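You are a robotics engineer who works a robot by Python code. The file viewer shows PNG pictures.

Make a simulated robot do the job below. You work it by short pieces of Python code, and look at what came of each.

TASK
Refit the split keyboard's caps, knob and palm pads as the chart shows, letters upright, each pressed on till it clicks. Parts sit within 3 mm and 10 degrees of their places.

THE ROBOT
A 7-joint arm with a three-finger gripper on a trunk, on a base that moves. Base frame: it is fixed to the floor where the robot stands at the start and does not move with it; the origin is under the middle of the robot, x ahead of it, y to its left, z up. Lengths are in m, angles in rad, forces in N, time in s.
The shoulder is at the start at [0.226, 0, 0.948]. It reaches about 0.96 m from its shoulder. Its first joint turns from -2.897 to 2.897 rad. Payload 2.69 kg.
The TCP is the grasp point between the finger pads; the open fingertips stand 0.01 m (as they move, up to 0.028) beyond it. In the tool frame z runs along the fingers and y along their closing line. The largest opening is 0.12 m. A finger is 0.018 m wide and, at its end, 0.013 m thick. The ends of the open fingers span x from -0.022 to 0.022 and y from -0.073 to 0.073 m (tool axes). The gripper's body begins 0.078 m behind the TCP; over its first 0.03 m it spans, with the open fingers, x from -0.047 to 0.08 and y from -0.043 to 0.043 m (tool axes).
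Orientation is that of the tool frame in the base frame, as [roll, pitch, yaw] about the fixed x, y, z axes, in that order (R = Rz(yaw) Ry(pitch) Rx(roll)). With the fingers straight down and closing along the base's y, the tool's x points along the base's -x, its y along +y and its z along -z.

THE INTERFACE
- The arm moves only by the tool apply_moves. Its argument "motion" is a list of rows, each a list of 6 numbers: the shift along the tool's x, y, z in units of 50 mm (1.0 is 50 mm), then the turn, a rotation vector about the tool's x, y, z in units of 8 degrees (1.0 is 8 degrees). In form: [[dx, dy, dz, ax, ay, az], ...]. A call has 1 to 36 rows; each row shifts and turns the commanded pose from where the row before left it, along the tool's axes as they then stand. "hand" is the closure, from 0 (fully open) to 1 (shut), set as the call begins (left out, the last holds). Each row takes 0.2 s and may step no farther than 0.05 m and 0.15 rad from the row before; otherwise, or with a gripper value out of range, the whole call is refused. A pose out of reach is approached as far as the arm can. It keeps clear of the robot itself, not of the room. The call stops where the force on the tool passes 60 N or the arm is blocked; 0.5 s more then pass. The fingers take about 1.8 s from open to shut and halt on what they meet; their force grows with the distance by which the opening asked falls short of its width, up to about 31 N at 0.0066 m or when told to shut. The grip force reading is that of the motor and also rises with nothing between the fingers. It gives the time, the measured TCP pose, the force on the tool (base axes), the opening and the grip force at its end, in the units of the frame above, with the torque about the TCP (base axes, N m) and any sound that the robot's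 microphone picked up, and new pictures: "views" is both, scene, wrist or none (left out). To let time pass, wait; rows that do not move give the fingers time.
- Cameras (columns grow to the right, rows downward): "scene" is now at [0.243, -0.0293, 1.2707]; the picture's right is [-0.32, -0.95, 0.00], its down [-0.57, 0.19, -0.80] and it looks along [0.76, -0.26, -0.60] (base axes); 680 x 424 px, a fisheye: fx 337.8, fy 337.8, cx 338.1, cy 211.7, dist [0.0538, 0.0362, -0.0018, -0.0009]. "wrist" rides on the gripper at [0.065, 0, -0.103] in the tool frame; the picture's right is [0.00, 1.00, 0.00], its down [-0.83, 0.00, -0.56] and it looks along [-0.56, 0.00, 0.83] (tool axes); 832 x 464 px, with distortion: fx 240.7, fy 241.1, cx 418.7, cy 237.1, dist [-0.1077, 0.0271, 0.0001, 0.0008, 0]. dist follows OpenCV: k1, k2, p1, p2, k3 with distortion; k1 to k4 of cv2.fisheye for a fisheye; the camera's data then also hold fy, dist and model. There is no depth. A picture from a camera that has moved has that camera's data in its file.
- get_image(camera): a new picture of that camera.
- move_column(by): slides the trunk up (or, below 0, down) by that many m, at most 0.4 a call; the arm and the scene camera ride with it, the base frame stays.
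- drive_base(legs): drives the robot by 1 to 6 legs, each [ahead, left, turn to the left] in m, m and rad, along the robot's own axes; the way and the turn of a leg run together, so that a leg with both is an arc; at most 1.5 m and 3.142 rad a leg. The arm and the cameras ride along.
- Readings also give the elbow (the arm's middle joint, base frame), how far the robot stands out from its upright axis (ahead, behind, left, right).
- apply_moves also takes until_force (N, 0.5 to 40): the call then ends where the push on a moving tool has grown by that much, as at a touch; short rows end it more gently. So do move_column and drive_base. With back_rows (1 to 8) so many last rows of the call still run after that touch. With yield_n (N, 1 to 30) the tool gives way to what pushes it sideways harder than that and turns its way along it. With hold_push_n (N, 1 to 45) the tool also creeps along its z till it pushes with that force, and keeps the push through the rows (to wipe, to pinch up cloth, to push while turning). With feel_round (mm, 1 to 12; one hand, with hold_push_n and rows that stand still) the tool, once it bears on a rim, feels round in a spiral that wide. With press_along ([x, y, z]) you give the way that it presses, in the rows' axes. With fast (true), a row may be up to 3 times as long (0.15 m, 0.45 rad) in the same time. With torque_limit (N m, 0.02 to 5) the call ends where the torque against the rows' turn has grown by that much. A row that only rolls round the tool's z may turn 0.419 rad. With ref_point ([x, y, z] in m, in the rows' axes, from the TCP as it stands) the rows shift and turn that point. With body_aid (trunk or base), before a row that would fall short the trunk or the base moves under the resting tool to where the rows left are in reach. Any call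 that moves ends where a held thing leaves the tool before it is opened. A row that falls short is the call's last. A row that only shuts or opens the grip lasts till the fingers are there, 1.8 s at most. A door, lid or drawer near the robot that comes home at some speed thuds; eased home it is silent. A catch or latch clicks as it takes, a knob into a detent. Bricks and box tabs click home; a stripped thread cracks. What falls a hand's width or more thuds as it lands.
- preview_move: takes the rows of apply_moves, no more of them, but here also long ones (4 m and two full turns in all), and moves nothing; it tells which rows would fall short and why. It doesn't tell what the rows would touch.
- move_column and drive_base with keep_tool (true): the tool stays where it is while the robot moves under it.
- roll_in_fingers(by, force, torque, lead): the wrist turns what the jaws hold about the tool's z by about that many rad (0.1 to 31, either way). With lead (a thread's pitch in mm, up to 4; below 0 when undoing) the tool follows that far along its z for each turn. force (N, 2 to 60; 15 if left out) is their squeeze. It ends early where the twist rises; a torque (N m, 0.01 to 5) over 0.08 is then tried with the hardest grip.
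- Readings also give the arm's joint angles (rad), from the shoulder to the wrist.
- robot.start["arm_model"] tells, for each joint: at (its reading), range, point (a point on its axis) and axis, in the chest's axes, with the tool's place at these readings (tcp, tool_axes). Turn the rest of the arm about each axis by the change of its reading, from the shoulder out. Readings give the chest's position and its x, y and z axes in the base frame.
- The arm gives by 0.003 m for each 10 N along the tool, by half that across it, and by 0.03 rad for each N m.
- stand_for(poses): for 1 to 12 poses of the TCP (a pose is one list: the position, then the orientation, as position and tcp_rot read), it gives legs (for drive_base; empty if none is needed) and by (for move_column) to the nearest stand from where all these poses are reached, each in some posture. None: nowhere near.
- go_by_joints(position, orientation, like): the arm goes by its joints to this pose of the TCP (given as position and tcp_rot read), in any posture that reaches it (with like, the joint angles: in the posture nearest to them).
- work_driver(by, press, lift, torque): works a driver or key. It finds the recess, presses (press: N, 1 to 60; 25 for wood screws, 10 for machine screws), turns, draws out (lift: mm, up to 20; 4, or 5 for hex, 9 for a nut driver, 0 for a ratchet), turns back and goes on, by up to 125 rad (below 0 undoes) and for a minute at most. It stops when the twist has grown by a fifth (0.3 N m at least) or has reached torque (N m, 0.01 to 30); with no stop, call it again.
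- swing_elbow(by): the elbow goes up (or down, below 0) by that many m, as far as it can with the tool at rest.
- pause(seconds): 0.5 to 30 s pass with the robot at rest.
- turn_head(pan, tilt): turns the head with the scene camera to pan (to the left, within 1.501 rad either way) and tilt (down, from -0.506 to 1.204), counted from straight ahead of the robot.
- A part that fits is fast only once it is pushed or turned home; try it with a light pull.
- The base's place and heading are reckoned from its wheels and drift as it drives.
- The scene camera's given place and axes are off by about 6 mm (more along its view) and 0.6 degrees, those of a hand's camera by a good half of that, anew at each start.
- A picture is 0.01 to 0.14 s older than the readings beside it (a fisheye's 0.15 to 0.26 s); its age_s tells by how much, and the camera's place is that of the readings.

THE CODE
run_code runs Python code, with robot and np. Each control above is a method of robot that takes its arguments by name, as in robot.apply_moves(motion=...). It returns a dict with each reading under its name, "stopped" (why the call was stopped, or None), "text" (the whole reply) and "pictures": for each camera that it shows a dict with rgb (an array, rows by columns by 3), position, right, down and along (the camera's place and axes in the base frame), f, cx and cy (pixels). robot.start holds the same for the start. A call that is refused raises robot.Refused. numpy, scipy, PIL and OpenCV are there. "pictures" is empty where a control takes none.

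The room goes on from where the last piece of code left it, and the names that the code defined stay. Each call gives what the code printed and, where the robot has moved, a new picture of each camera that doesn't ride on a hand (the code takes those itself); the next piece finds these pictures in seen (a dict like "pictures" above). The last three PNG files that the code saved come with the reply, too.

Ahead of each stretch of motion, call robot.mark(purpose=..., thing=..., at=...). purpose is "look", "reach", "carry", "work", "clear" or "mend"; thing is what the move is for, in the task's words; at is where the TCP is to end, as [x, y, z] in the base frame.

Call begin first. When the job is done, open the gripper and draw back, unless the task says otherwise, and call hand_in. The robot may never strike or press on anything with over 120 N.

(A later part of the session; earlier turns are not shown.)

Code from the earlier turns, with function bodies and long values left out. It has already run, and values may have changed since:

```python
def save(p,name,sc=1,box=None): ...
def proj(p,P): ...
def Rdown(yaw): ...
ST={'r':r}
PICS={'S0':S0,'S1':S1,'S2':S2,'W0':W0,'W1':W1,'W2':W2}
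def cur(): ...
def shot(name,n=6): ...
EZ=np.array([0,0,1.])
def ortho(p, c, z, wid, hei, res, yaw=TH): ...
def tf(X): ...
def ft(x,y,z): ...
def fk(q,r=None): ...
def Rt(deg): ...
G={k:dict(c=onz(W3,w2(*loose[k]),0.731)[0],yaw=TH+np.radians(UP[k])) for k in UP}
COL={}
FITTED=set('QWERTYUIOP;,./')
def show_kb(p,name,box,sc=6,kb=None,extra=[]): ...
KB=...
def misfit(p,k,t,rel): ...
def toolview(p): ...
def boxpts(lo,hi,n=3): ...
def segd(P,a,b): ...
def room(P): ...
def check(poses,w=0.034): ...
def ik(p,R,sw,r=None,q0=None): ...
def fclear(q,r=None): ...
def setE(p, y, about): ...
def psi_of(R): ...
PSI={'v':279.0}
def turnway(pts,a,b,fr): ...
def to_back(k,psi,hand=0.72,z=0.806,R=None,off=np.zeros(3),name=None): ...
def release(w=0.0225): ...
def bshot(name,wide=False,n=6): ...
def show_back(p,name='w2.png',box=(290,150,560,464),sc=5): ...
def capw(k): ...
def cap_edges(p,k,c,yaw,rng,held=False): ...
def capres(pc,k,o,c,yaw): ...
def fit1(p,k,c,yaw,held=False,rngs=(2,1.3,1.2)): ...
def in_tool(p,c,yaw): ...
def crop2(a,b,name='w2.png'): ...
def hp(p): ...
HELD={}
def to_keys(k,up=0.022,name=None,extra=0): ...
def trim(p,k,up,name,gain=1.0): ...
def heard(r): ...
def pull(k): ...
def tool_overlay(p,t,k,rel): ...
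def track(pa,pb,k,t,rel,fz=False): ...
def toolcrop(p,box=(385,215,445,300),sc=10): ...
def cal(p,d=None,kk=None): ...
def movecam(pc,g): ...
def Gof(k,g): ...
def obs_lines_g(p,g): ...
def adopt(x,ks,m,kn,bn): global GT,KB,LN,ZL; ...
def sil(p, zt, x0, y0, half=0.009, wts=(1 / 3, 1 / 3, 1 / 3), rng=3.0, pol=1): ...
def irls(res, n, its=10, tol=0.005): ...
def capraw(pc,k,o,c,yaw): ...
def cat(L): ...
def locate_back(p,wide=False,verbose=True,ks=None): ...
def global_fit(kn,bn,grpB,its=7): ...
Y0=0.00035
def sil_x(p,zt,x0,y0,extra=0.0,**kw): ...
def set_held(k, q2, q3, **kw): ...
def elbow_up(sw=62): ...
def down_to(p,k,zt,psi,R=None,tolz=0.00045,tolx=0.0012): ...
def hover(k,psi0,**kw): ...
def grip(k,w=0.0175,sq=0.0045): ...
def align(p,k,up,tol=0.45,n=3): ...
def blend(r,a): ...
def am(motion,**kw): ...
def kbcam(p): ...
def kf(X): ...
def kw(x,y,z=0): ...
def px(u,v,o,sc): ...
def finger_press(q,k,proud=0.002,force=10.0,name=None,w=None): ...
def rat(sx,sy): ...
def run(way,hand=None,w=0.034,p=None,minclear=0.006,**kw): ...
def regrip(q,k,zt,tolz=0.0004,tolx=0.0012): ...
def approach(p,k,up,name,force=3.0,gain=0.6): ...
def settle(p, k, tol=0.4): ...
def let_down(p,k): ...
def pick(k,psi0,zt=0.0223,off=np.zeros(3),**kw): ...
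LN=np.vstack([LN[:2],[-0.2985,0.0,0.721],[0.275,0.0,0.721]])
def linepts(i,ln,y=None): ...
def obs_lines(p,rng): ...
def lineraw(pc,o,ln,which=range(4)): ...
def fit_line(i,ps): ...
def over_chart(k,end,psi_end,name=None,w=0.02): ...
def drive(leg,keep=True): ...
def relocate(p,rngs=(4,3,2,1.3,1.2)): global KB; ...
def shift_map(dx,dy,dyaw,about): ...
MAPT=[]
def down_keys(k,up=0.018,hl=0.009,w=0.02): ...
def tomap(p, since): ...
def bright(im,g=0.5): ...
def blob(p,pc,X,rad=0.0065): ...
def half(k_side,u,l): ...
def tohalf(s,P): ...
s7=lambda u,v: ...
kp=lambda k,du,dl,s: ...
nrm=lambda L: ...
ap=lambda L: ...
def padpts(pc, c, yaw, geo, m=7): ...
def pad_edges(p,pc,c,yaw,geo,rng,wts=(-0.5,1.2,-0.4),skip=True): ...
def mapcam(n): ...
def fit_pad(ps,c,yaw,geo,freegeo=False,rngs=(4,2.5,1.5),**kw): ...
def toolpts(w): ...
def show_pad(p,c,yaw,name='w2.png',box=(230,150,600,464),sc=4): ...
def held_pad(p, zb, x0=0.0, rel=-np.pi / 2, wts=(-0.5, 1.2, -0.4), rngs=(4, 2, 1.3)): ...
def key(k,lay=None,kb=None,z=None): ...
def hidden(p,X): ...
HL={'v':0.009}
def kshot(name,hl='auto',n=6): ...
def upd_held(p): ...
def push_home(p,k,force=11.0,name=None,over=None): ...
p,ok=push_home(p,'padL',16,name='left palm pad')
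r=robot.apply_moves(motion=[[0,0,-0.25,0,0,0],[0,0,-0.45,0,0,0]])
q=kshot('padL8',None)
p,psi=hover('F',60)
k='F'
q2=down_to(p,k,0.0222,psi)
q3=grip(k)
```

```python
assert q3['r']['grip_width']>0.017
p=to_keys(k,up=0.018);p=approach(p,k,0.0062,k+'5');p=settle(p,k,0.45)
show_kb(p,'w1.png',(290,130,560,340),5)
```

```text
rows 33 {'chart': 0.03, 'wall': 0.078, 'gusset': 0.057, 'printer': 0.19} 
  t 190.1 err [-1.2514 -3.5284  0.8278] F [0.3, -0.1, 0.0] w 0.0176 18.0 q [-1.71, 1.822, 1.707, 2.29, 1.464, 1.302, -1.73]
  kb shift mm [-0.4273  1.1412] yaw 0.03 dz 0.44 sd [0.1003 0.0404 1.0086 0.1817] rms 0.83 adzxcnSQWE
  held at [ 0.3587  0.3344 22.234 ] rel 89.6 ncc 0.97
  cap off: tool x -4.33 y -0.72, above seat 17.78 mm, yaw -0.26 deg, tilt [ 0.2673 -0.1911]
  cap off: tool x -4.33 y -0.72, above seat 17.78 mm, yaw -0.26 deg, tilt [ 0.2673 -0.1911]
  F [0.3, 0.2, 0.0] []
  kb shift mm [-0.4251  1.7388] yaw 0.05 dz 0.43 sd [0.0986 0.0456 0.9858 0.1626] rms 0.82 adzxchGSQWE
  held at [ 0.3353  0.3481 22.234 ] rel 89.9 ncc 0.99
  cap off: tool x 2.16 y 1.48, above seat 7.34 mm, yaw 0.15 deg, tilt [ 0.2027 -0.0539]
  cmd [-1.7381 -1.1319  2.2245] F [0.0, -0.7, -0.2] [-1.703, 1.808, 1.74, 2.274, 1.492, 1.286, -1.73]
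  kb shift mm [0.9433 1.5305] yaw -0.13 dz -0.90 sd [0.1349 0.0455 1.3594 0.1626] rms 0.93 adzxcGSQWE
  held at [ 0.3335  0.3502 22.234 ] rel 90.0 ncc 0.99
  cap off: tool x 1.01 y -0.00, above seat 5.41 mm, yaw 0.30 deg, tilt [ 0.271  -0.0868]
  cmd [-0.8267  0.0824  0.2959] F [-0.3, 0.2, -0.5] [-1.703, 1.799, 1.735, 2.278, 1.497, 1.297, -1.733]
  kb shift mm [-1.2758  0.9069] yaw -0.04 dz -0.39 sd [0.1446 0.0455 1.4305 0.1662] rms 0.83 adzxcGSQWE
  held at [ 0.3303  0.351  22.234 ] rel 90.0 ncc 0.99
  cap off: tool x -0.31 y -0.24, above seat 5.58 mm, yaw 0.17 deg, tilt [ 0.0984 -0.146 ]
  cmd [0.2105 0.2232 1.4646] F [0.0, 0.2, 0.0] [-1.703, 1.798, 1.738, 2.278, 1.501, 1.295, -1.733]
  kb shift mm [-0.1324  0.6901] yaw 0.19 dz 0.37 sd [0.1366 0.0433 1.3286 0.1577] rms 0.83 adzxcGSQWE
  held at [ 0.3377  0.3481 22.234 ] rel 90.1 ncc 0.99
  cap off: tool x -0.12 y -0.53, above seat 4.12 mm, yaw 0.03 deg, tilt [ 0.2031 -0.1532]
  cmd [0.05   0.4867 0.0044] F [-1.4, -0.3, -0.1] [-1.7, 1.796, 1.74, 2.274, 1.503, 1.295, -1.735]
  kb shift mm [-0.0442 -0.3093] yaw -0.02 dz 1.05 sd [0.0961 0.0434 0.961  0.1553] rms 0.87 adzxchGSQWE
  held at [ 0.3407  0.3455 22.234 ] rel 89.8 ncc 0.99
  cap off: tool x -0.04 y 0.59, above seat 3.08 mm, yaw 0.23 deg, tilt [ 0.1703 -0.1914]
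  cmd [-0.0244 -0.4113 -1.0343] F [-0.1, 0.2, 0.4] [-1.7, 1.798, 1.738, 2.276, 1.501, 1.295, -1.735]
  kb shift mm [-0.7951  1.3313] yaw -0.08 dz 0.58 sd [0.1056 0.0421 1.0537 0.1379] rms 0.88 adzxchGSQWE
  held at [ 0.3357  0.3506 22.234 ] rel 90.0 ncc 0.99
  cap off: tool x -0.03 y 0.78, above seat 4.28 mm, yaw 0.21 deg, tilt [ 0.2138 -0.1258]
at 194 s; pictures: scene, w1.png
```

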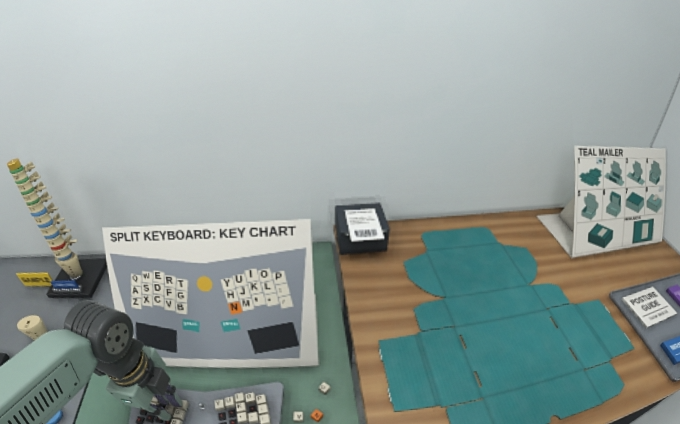

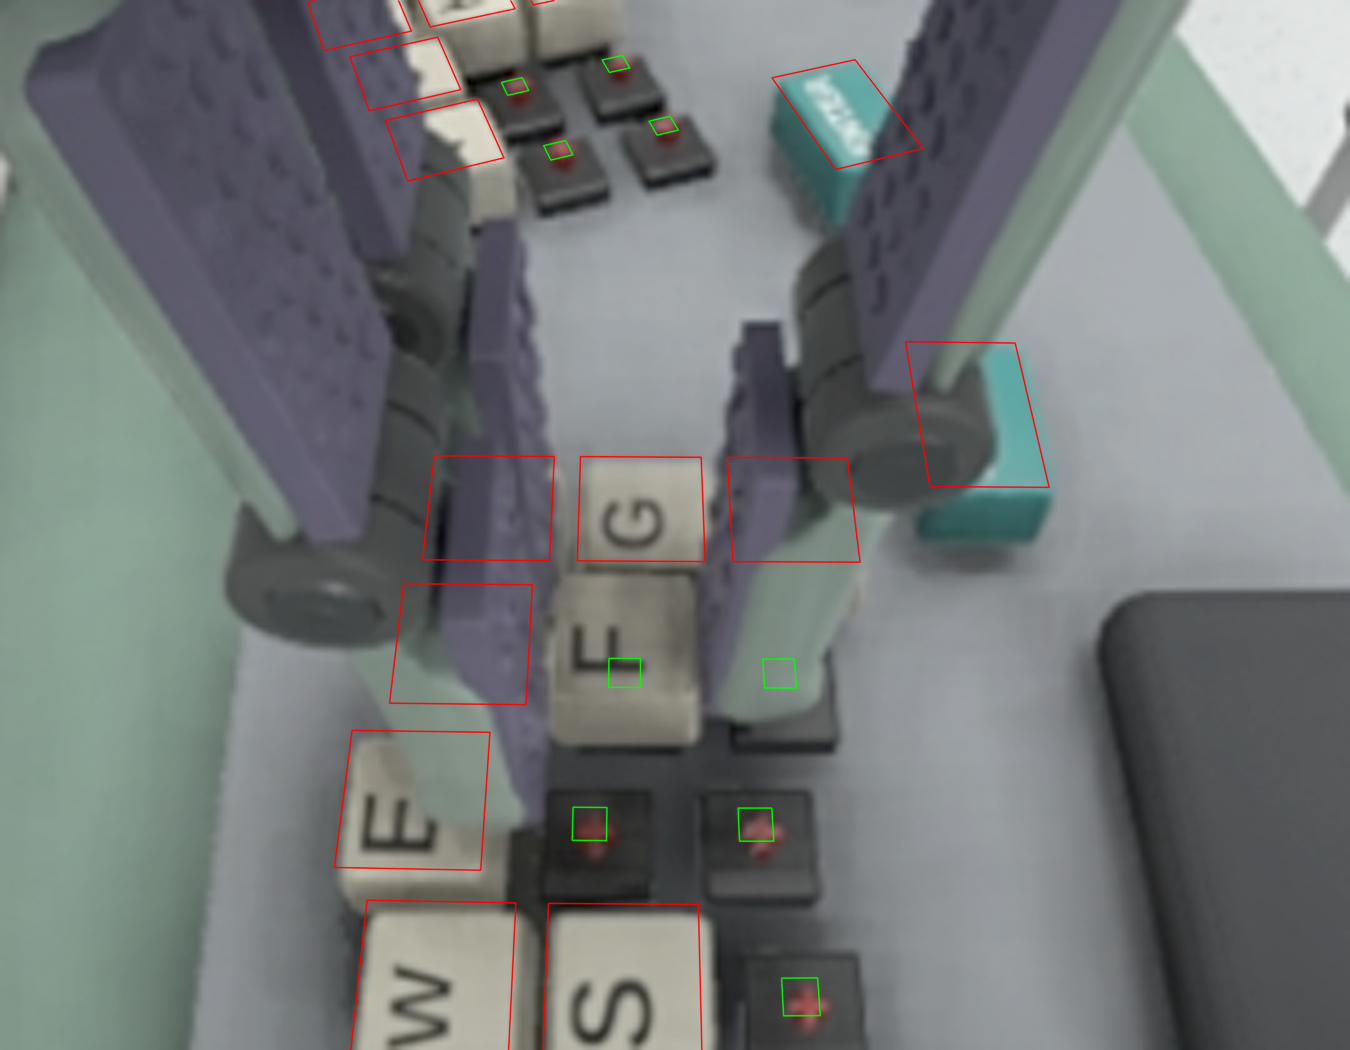

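```python
p=trim(p,k,0.0041,k+'6',0.75)
if np.abs(p['e'][:2]).max()<0.62:
    q,ok=let_down(p,k);print(ok)
```

```text
cmd [-0.0091 -0.5214  0.1806] F [0.5, 0.4, -0.3] [-1.703, 1.798, 1.738, 2.278, 1.501, 1.295, -1.733]
  kb shift mm [-0.1043  1.3682] yaw 0.12 dz 0.85 sd [0.1352 0.0422 1.3095 0.1554] rms 0.83 adzxcGSQWE
  held at [ 0.3372  0.3514 22.234 ] rel 90.0 ncc 0.99
  cap off: tool x -0.12 y -0.57, above seat 4.19 mm, yaw 0.07 deg, tilt [ 0.3827 -0.1165]
  kb shift mm [0.1638 1.1686] yaw -0.12 dz -0.02 sd [0.0957 0.045  0.9713 0.1473] rms 0.82 adzxchGSQWE
  if resting 1.8 proud: off [ 0.3855 -0.0452] turned -0.3 ncc 0.95
True
at 195 s; pictures: scene, w2.png
```

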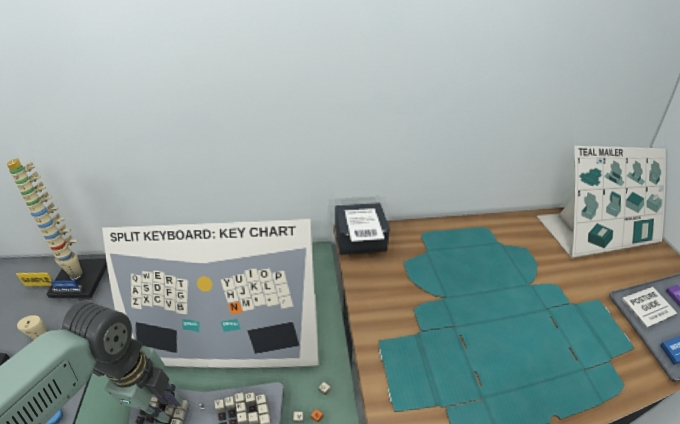

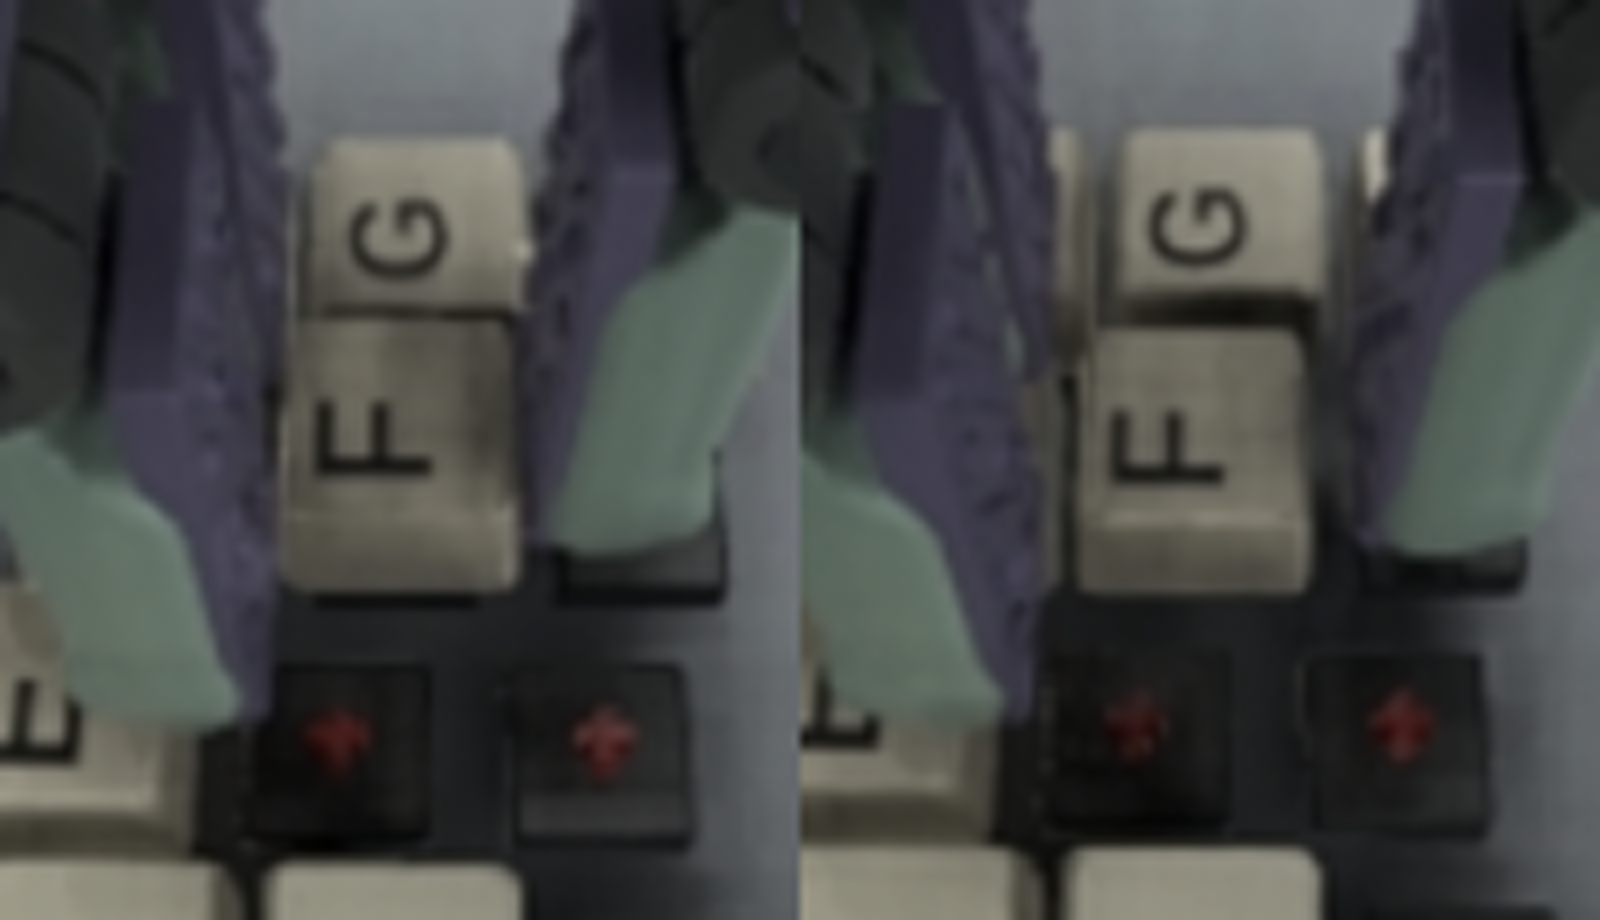

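```python
p,ok=finger_press(q,k);print(ok)
save(p['rgb'][::-1,::-1],'w1.png',4,(270,130,580,380))
# reach and forearm clearance from candidate stands (no motion)
def feas(sx,sy,ks):
    r=rat(sx,sy)
    for k,psi in ks:
        c=G[k]['c'] if k in G else ft(.915,.023,.738)
        R=Rt(psi);tgt=c-R@np.array([0,Y0,0.0222]);out=[]
        for sw in (40,51):
            q,e=ik(tgt,R,sw,r=r);out.append('sw%d e%.3f fc %.3f q4 %.2f'%(sw,e,fclear(q,r),q[3]))
        print(' ',k,psi,'d %.3f'%np.hypot(*(tf(c)[:2]-[sx,sy])),out)
print('mid');feas(0.235,0.16,[('L',88),('J',90),('H',115),('M',21),('knob',90),('D',11),('V',128)])
print('left');feas(0.228,0.28,[('D',101),('V',128),('X',79),('Z',94)])
```

```text
>>> heard: snap
STOPPED stopped in row 10: the force on the tool changed by as much as was asked; the commanded pose now lies on the row's line, as far along as the tool got
  F [0.3, -0.6, 0.5] [-0.02, 0.0, 0.0] ['heard: snap', 'stopped in row 10:']
  kb shift mm [-0.7051  0.6125] yaw 0.01 dz 0.63 sd [0.0768 0.0448 0.8122 0.1239] rms 0.95 adzxcvhTSQWEYR
  tip over seat [-0.8456  0.5901  1.1331]
True
mid
  L 88 d 0.633 ['sw40 e0.000 fc 0.062 q4 1.20', 'sw51 e0.000 fc 0.068 q4 1.20']
  J 90 d 0.590 ['sw40 e0.000 fc 0.060 q4 1.42', 'sw51 e0.000 fc 0.060 q4 1.42']
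  H 115 d 0.629 ['sw40 e0.000 fc 0.063 q4 1.22', 'sw51 e0.000 fc 0.069 q4 1.22']
  M 21 d 0.667 ['sw40 e0.000 fc 0.068 q4 0.98', 'sw51 e0.000 fc 0.076 q4 0.98']
  knob 90 d 0.693 ['sw40 e0.000 fc 0.068 q4 0.76', 'sw51 e0.000 fc 0.075 q4 0.76']
  D 11 d 0.621 ['sw40 e0.000 fc 0.061 q4 1.26', 'sw51 e0.000 fc 0.067 q4 1.26']
  V 128 d 0.614 ['sw40 e0.000 fc 0.058 q4 1.30', 'sw51 e0.000 fc 0.065 q4 1.30']
left
  D 101 d 0.653 ['sw40 e0.000 fc 0.058 q4 1.07', 'sw51 e0.000 fc 0.064 q4 1.07']
  V 128 d 0.637 ['sw40 e0.000 fc 0.059 q4 1.17', 'sw51 e0.000 fc 0.064 q4 1.17']
  X 79 d 0.642 ['sw40 e0.000 fc 0.090 q4 1.14', 'sw51 e0.000 fc 0.089 q4 1.14']
  Z 94 d 0.691 ['sw40 e0.000 fc 0.069 q4 0.77', 'sw51 e0.000 fc 0.072 q4 0.77']
at 198 s; pictures: scene, w1.png
```

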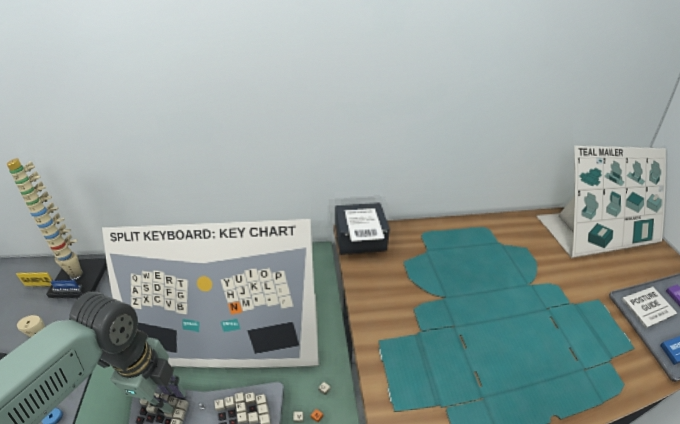

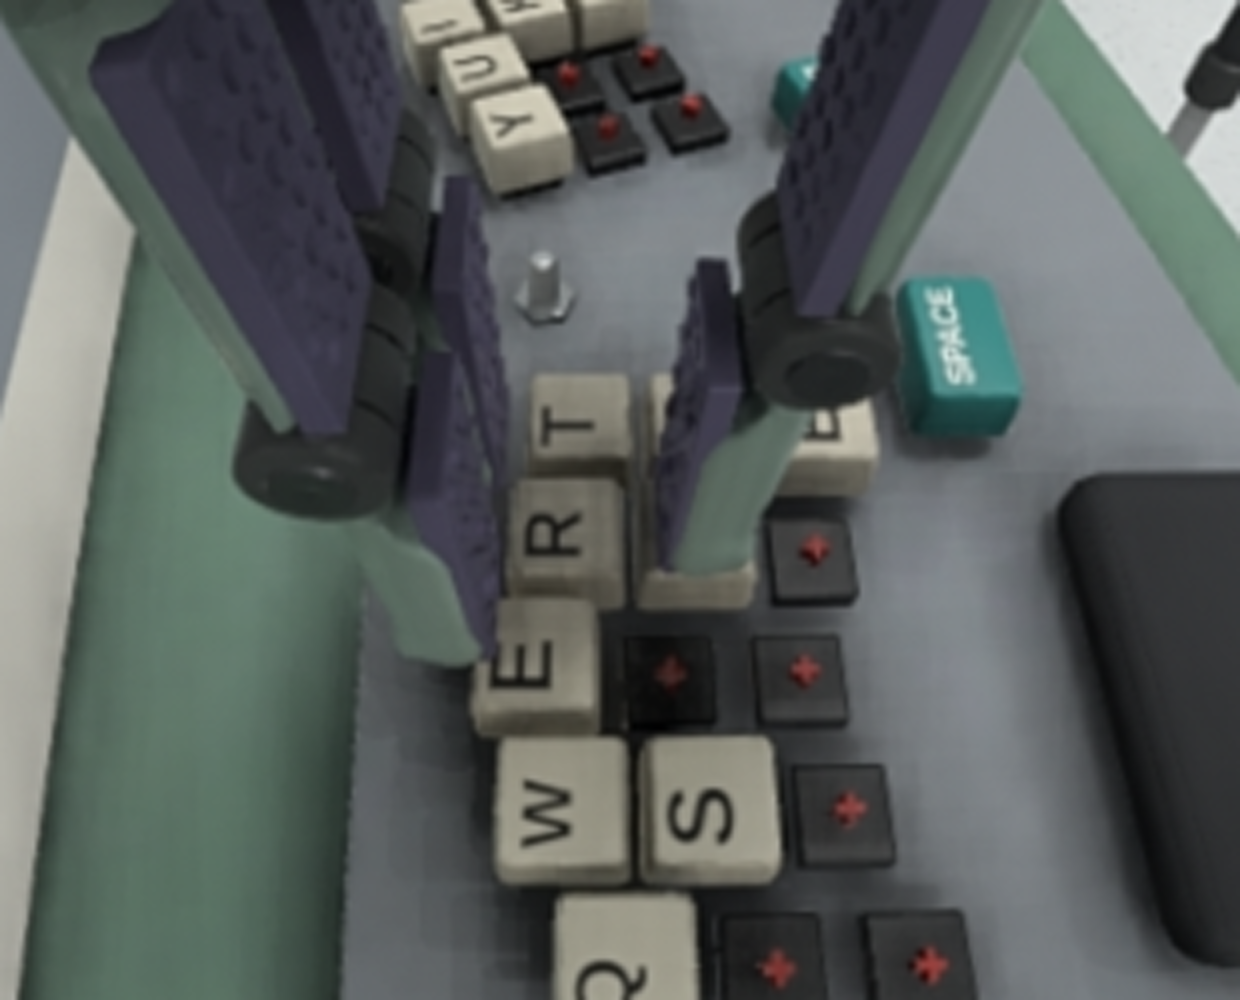

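```python
seenb=[]
for n,pp in PICS.items():
    if 'r' in pp and 'robot x, y, heading' in pp['r']:
        b=tuple(np.round(pp['r']['robot x, y, heading'],2))
        if b not in seenb:
            seenb.append(b);bb=pp['r']['robot x, y, heading'];print(n,bb,'tf',tf(np.r_[bb[:2],0])[:2],'shoulder',tf(fk(pp['r']['joint angles'],pp['r'])[0][1]))
print(MAPT);print(robot.start['arm_model'])
print(tf(np.r_[KB[:2],0]),LN)
```

```text
S1 [0.3656, -0.567, 0.119] tf [ 0.0026 -0.2437] shoulder [ 0.2284 -0.2473  1.0392]
W3 [0.3325, -0.3259, 0.122] tf [ 0.0003 -0.0003] shoulder [ 0.2308 -0.002   1.0337]
SPACE4 [0.3649, -0.5686, 0.33] tf [ 0.0017 -0.2452] shoulder [ 0.2254 -0.2002  1.0386]
[(np.float64(-6.103355817310696e-05), np.float64(-0.0010253751755002205), np.float64(0.000579016207434585), array([ 0.8054, -0.2653,  0.    ]))]
{'at': [-0.54646, 1.98339, 0.98838, 1.88496, 0.95871, 1.93365, 1.56242], 'range': [[-2.86234, 2.86234], [-1.15192, 2.16421], [-2.56563, 2.56563], [0.03491, 2.56563], [-2.86234, 2.86234], [-2.00713, 2.00713], [-3.00197, 3.00197]], 'point': [[0.1, 0.0, 0.1], [0.1, 0.0, 0.0], [0.1845, 0.0514, 0.0433], [0.3904, 0.1422, 0.1621], [0.4184, 0.0414, 0.222], [0.4164, -0.1874, 0.309], [0.4164, -0.1874, 0.239]], 'axis': [[0.0, 0.0, -1.0], [0.5197, -0.8544, 0.0], [0.7827, 0.4761, 0.4009], [0.5719, -0.2959, -0.7651], [-0.0083, -0.9347, 0.3553], [1.0, -0.0089, 0.0], [0.0, -0.0005, -1.0]], 'slides': [False, False, False, False, False, False, False], 'tcp': [0.4164, -0.1875, 0.0736], 'tool_axes': [[-1.0, 0.0005, 0.0], [0.0005, 1.0, -0.0005], [0.0, -0.0005, -1.0]]}
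[ 0.4768 -0.0011  0.    ] [[ 0.7811  0.0466  0.7231]
 [ 0.9646  0.0078  0.7214]
 [-0.2939 -0.0107  0.7215]
 [ 0.2742  0.0006  0.721 ]]
at 198 s; pictures: none, as the robot has not moved
```

```python
k='L';p,psi=hover(k,268);print(psi);show_back(p,box=(270,120,570,440),sc=4)
```

```text
rows 20 {'chart': 0.027, 'wall': 0.064, 'gusset': 0.074, 'printer': 0.288} 
  t 202.2 err [-1.2683  2.0776  2.7   ] F [0.6, 0.0, -0.1] w 0.0258 0.1 q [-0.639, 1.665, 1.719, 1.04, 1.412, 1.496, -1.724]
  tf tcp [0.8484 0.0121 0.8087] elbow [0.4906 0.0439 1.067 ] wrist [0.8502 0.0109 1.044 ] forearm axis to chart edge 0.069
  elbow up 0.109 swivel 59.6  []
  back corr [ 0.2  0.3 -1.  -0.3 -1.  -0.3] sd [0.11 0.1  0.13] rms 0.94 DHLM [14, 12, 0, 0]
  cap in tool (array([0.0007, 0.0017, 0.0752]), np.float64(-1.5691402335669726))
268.06556839238453
at 204 s; pictures: scene, w2.png
```

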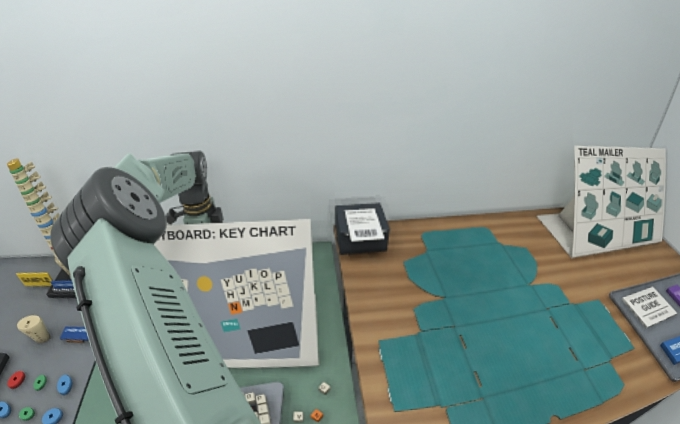

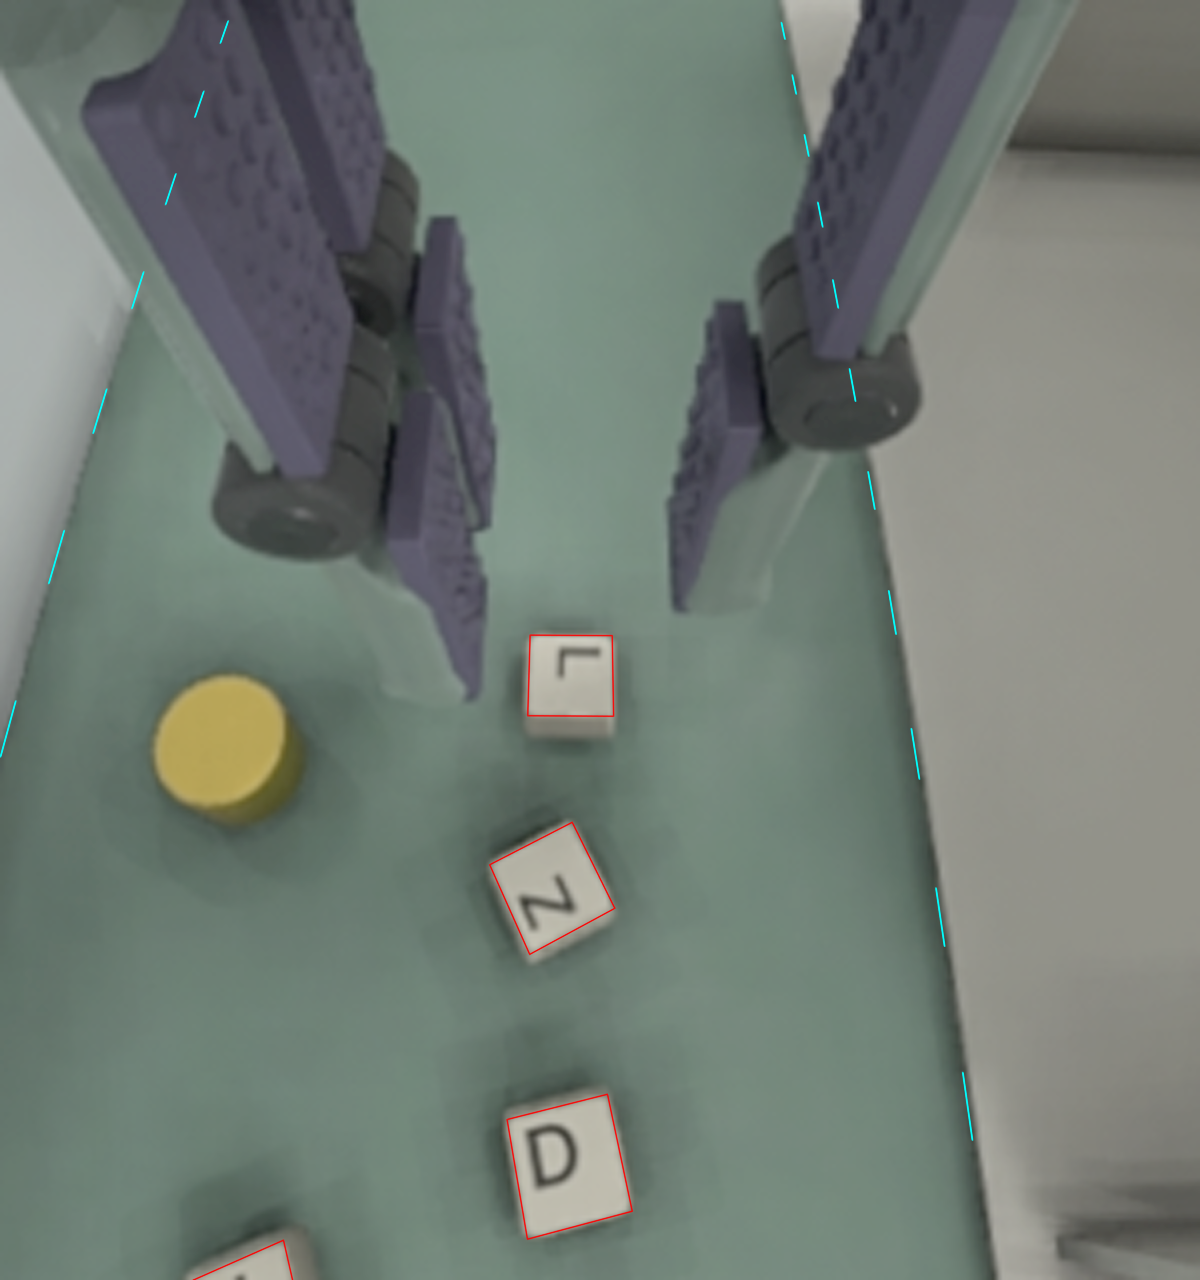

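```python
def tiles(ks,n=4,name='w1.png',wid=0.026):
    rowsi=[]
    for k in ks:
        sc=[]
        for nme,pp in PICS.items():
            if 'r' not in pp or pp.get('model')!='radial': continue
            try:
                pc=cal(pp);v=G[k]['c']-pc['position'];d=np.linalg.norm(v);uv=proj(pc,G[k]['c'][None])[0]
                if v@pc['along']/d<0.45 or not(8<uv[0]<824 and 8<uv[1]<456) or tf(pc['position'])[0]<0.73 or hidden(pp,G[k]['c'][None])[0]: continue
                sc.append((-(abs(v[2])/d)/d**2/(v@pc['along']/d)**2,nme))
            except Exception as e: pass
        sc.sort();ims=[ortho(cal(PICS[nm]),G[k]['c'],G[k]['c'][2],wid,wid,wid/200,G[k]['yaw'])[0] for _,nm in sc[:n]]
        ims=[np.clip(i*(220/np.percentile(i,95)),0,255).astype(np.uint8) for i in ims]+[np.zeros((200,200,3),np.uint8)]*(n-len(ims));print(k,[nm for _,nm in sc[:n]])
        rowsi.append(np.vstack(ims))
    save(np.hstack(rowsi),name)
tiles(['L','H','D','M','V','Z','X','J'])
save(p['rgb'][::-1,::-1],'w2.png',2)
```

```text
L ['L1', 'F2', 'F3', 'F1']
H ['L1', 'padL1', 'W3', 'W4']
D ['L1', 'W3', 'W4']
M ['L1', 'W3', 'W4']
V ['W3']
Z ['W3']
X ['W3']
J ['W3']
at 204 s; pictures: w1.png, w2.png
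```

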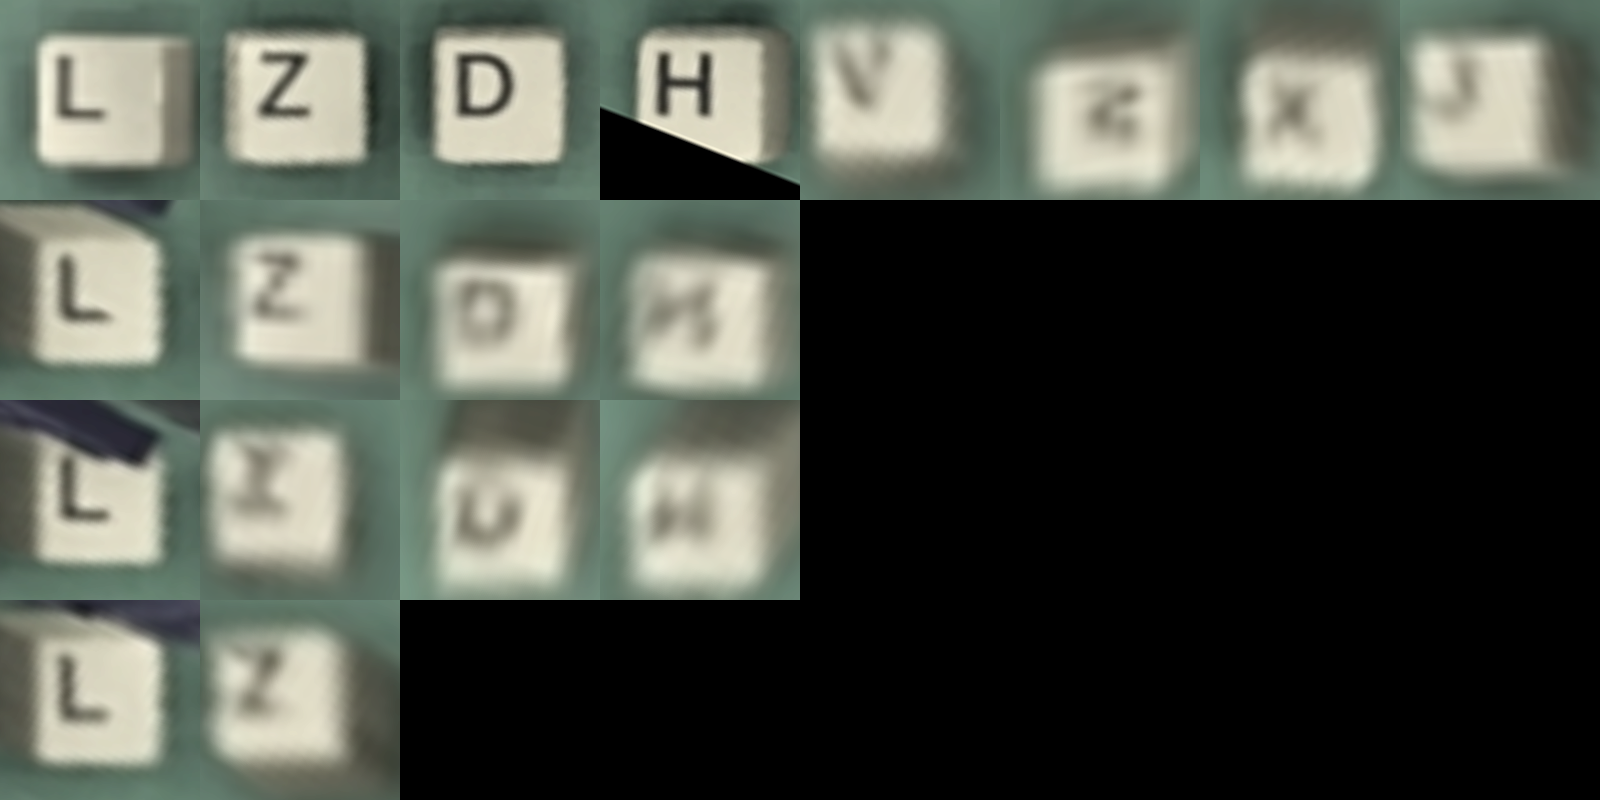

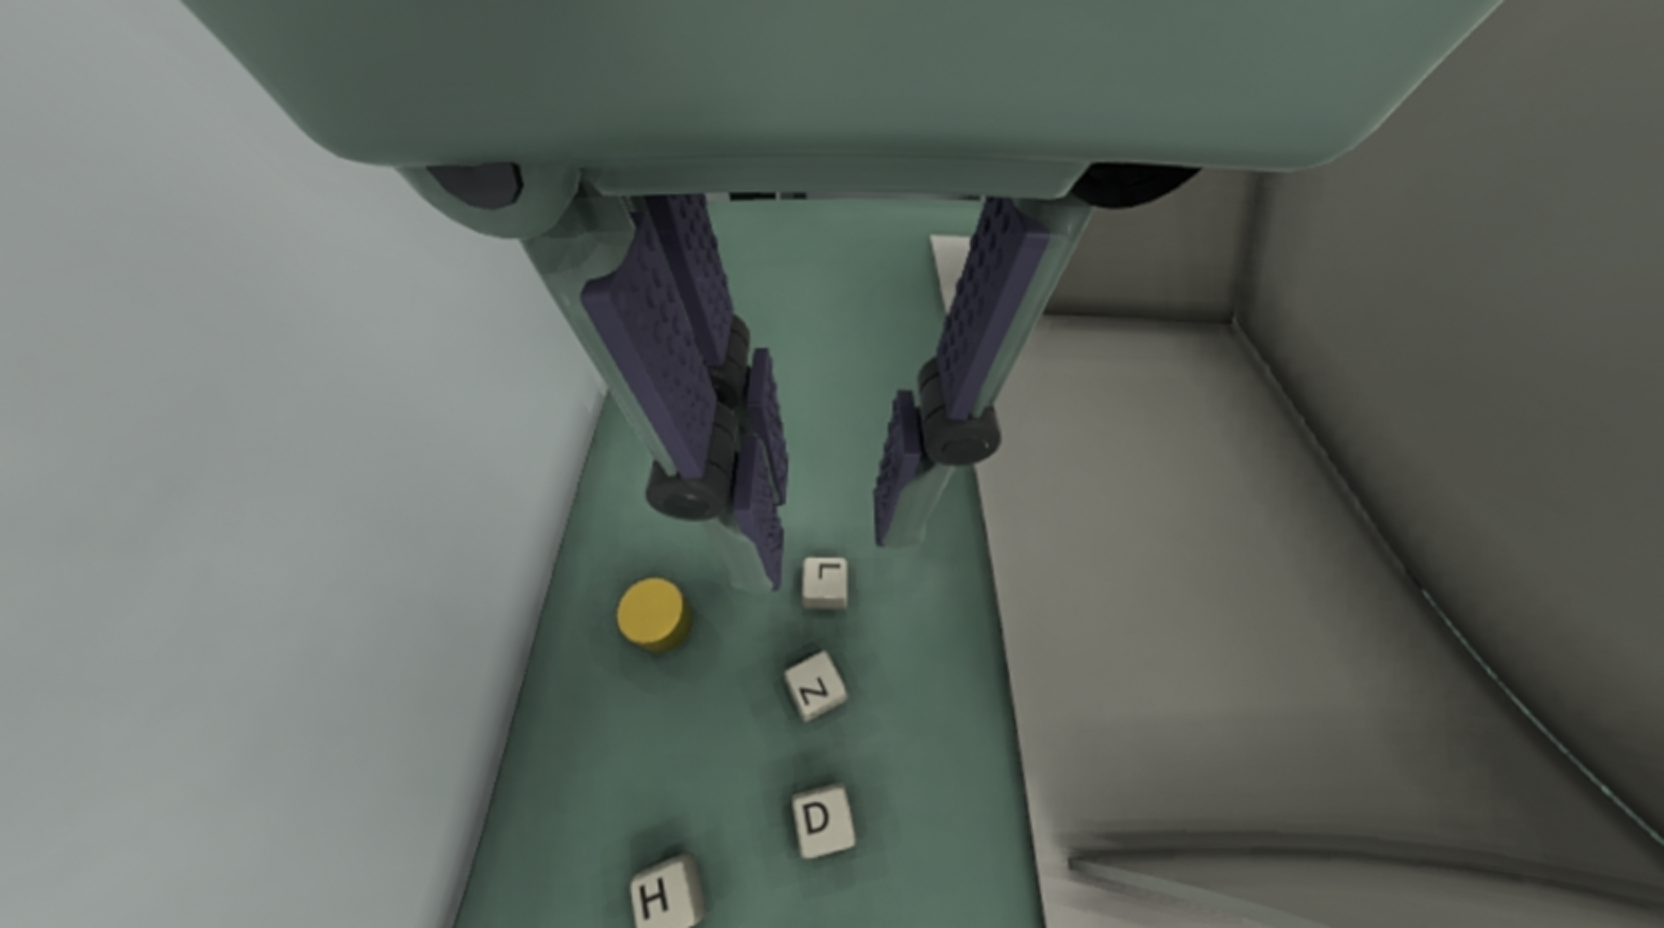

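```python
G['Z'],G['H'],G['M']=G['H'],G['M'],dict(c=G['Z']['c'],yaw=G['Z']['yaw']-np.pi/2)
for kk in ('Z','D','H'):
    c,y,st=fit1(p,kk,G[kk]['c'],G[kk]['yaw']);print(kk,(c-G[kk]['c'])*1e3,np.degrees(y-G[kk]['yaw']),st)
    if kk!='H': G[kk]=dict(c=(c+G[kk]['c'])/2,yaw=y)
q2=down_to(p,k,0.0222,psi);q3=grip(k);set_held(k,q2,q3);crop2(q2,q3)
```

```text
Z [ 0.1541 -0.2465  0.    ] 1.1016444230540712 [(-0.23, 1.0), (-0.19, 1.0), (-0.16, 1.0), (-0.17, 1.0)]
D [0.1749 0.0764 0.    ] 0.22844112127142474 [(-0.12, 1.0), (-0.25, 1.0), (-0.13, 1.0), (-0.65, 1.0)]
H [-0.0079  0.0153  0.    ] -0.5998224342850318 [(-0.03, 0.9), (0.01, 0.4), (-0.66, 0.0), (0.03, 0.9)]
  forearm will be 0.054 off
  tf tcp [0.8495 0.0105 0.7573] elbow [0.514  0.0006 1.1225] wrist [0.8507 0.011  0.9904] forearm axis to chart edge 0.052
  swivel 48.0 F [0.4, -0.2, -0.8] []
  back corr [-0.3 -0.6 -0.4 -1.   0.5  2.5] sd [0.06 0.04 0.09] rms 1.03 DLZ [11, 10, 0, 0]
  cap in tool [-0.27    1.0188 21.9123] rel -90.1
  grip 0.0175 18.4 [-0.4, -0.3, -0.1] ['mean force: [-0.11, -0.08, -0.13]']
  back corr [-0.3 -0.2 -0.8 -0.4 -0.5  0.9] sd [0.08 0.04 0.11] rms 1.31 DZ [12, 11, 0, 0]
  held z 21.52, x by outline [ 0.2007 -0.3867] by map+letter -0.11 ncc 0.96
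at 206 s; pictures: scene, w2.png
```

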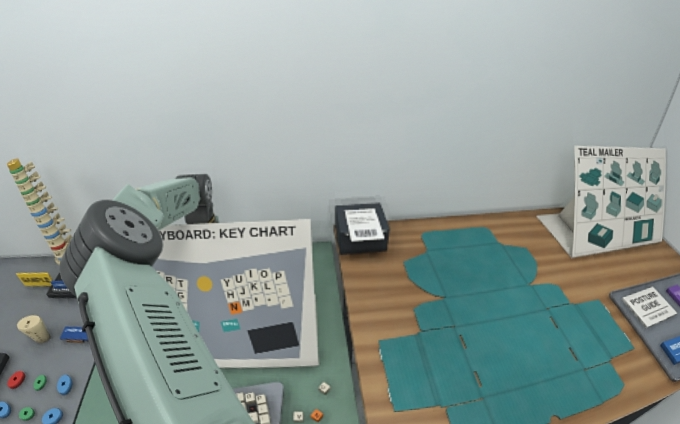

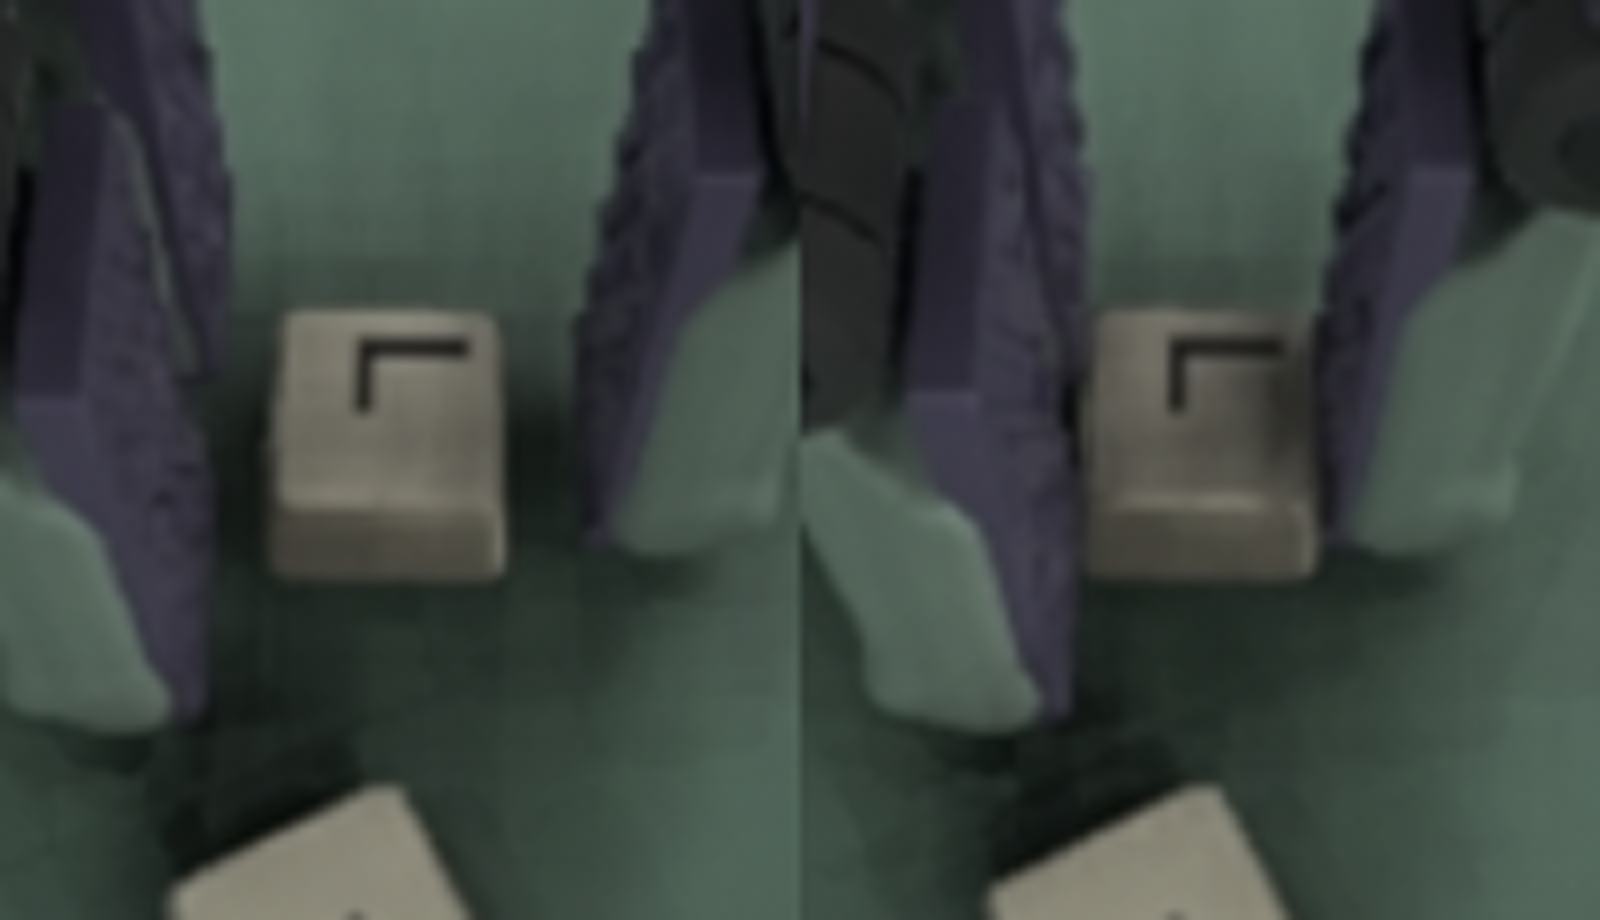

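```python
def leg_to(x,y,hd):
    b=ST['r']['robot x, y, heading'];d=ft(x,y,0)[:2]-np.array(b[:2]);turn=hd-b[2];a=b[2]+turn/2
    v=np.array([d@[np.cos(a),np.sin(a)],d@[-np.sin(a),np.cos(a)]])/np.sinc(turn/2/np.pi)
    return [float(v[0]),float(v[1]),float(turn)]
t,rel=HELD['t'],HELD['rel'];c,y=key(k)
robot.mark(purpose='carry',thing='cap L',at=[float(v) for v in c-Rdown(y-rel)@t])
over_chart(k,(0.565,-0.085,0.935),125)
leg=leg_to(0.006,0.15,0.125);print(leg)
drive(leg);print(ST['r']['text'])
```

```text
rows 25 {'chart': 0.03, 'wall': 0.063, 'gusset': 0.096, 'printer': 0.288} 
  t 211.4 err [0.9843 1.4532 1.8   ] F [-0.7, -0.5, 0.6] w 0.0175 18.0 q [-1.267, 1.756, 1.264, 2.218, 1.237, 1.702, 0.159]
[0.044045880963778275, 0.3934436429764473, -0.20500000000000002]
  base [0.3165, -0.1725, 0.123] shoulder [0.2327 0.153  1.0384] tcp [ 0.563  -0.0804  0.9364] None [] []
time: 219.7
position: [0.9008, -0.334, 0.9364]
tcp_rot: [3.141, 0.004, -0.836]
contact_force: [0.3, -0.2, 0.4]
ft_torque: [0.0, -0.01, -0.01]
grip_width: 0.0175
grip_force: 17.9
joint angles: [-0.504, 1.974, 1.429, 2.075, 1.147, 1.497, -0.627]
elbow: [0.83, 0.0197, 1.1826]
trunk travel left (down, up): [-0.616, -0.003]
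robot x, y, heading: [0.3165, -0.1725, 0.123]
stands out: [0.622, 0.306, 0.306, 0.309]
chest position: [0.4444, -0.1564, 1.0384]
chest axes: [[0.9927, 0.1206, 0.0001], [-0.1206, 0.9927, -0.0005], [-0.0002, 0.0005, 1.0]]
head pan, tilt: [-0.325, 0.641]
at 220 s; pictures: scene
```

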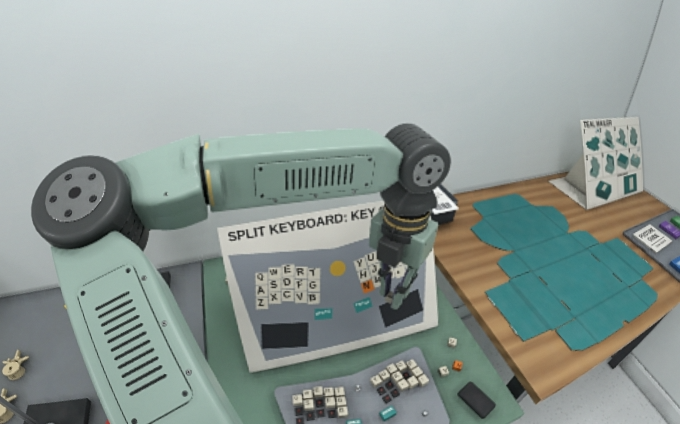

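```python
p=shot('Ld');p['fitted']=set(x for x in FITTED if x in COL or x in('SPACE','ENTER'));p['held']=0.009;p['E']=np.zeros(6)
show_kb(p,'w1.png',(230,164,630,464),4)
save(p['rgb'][::-1,::-1],'w2.png',2)
```

```text
at 220 s; pictures: w1.png, w2.png
```

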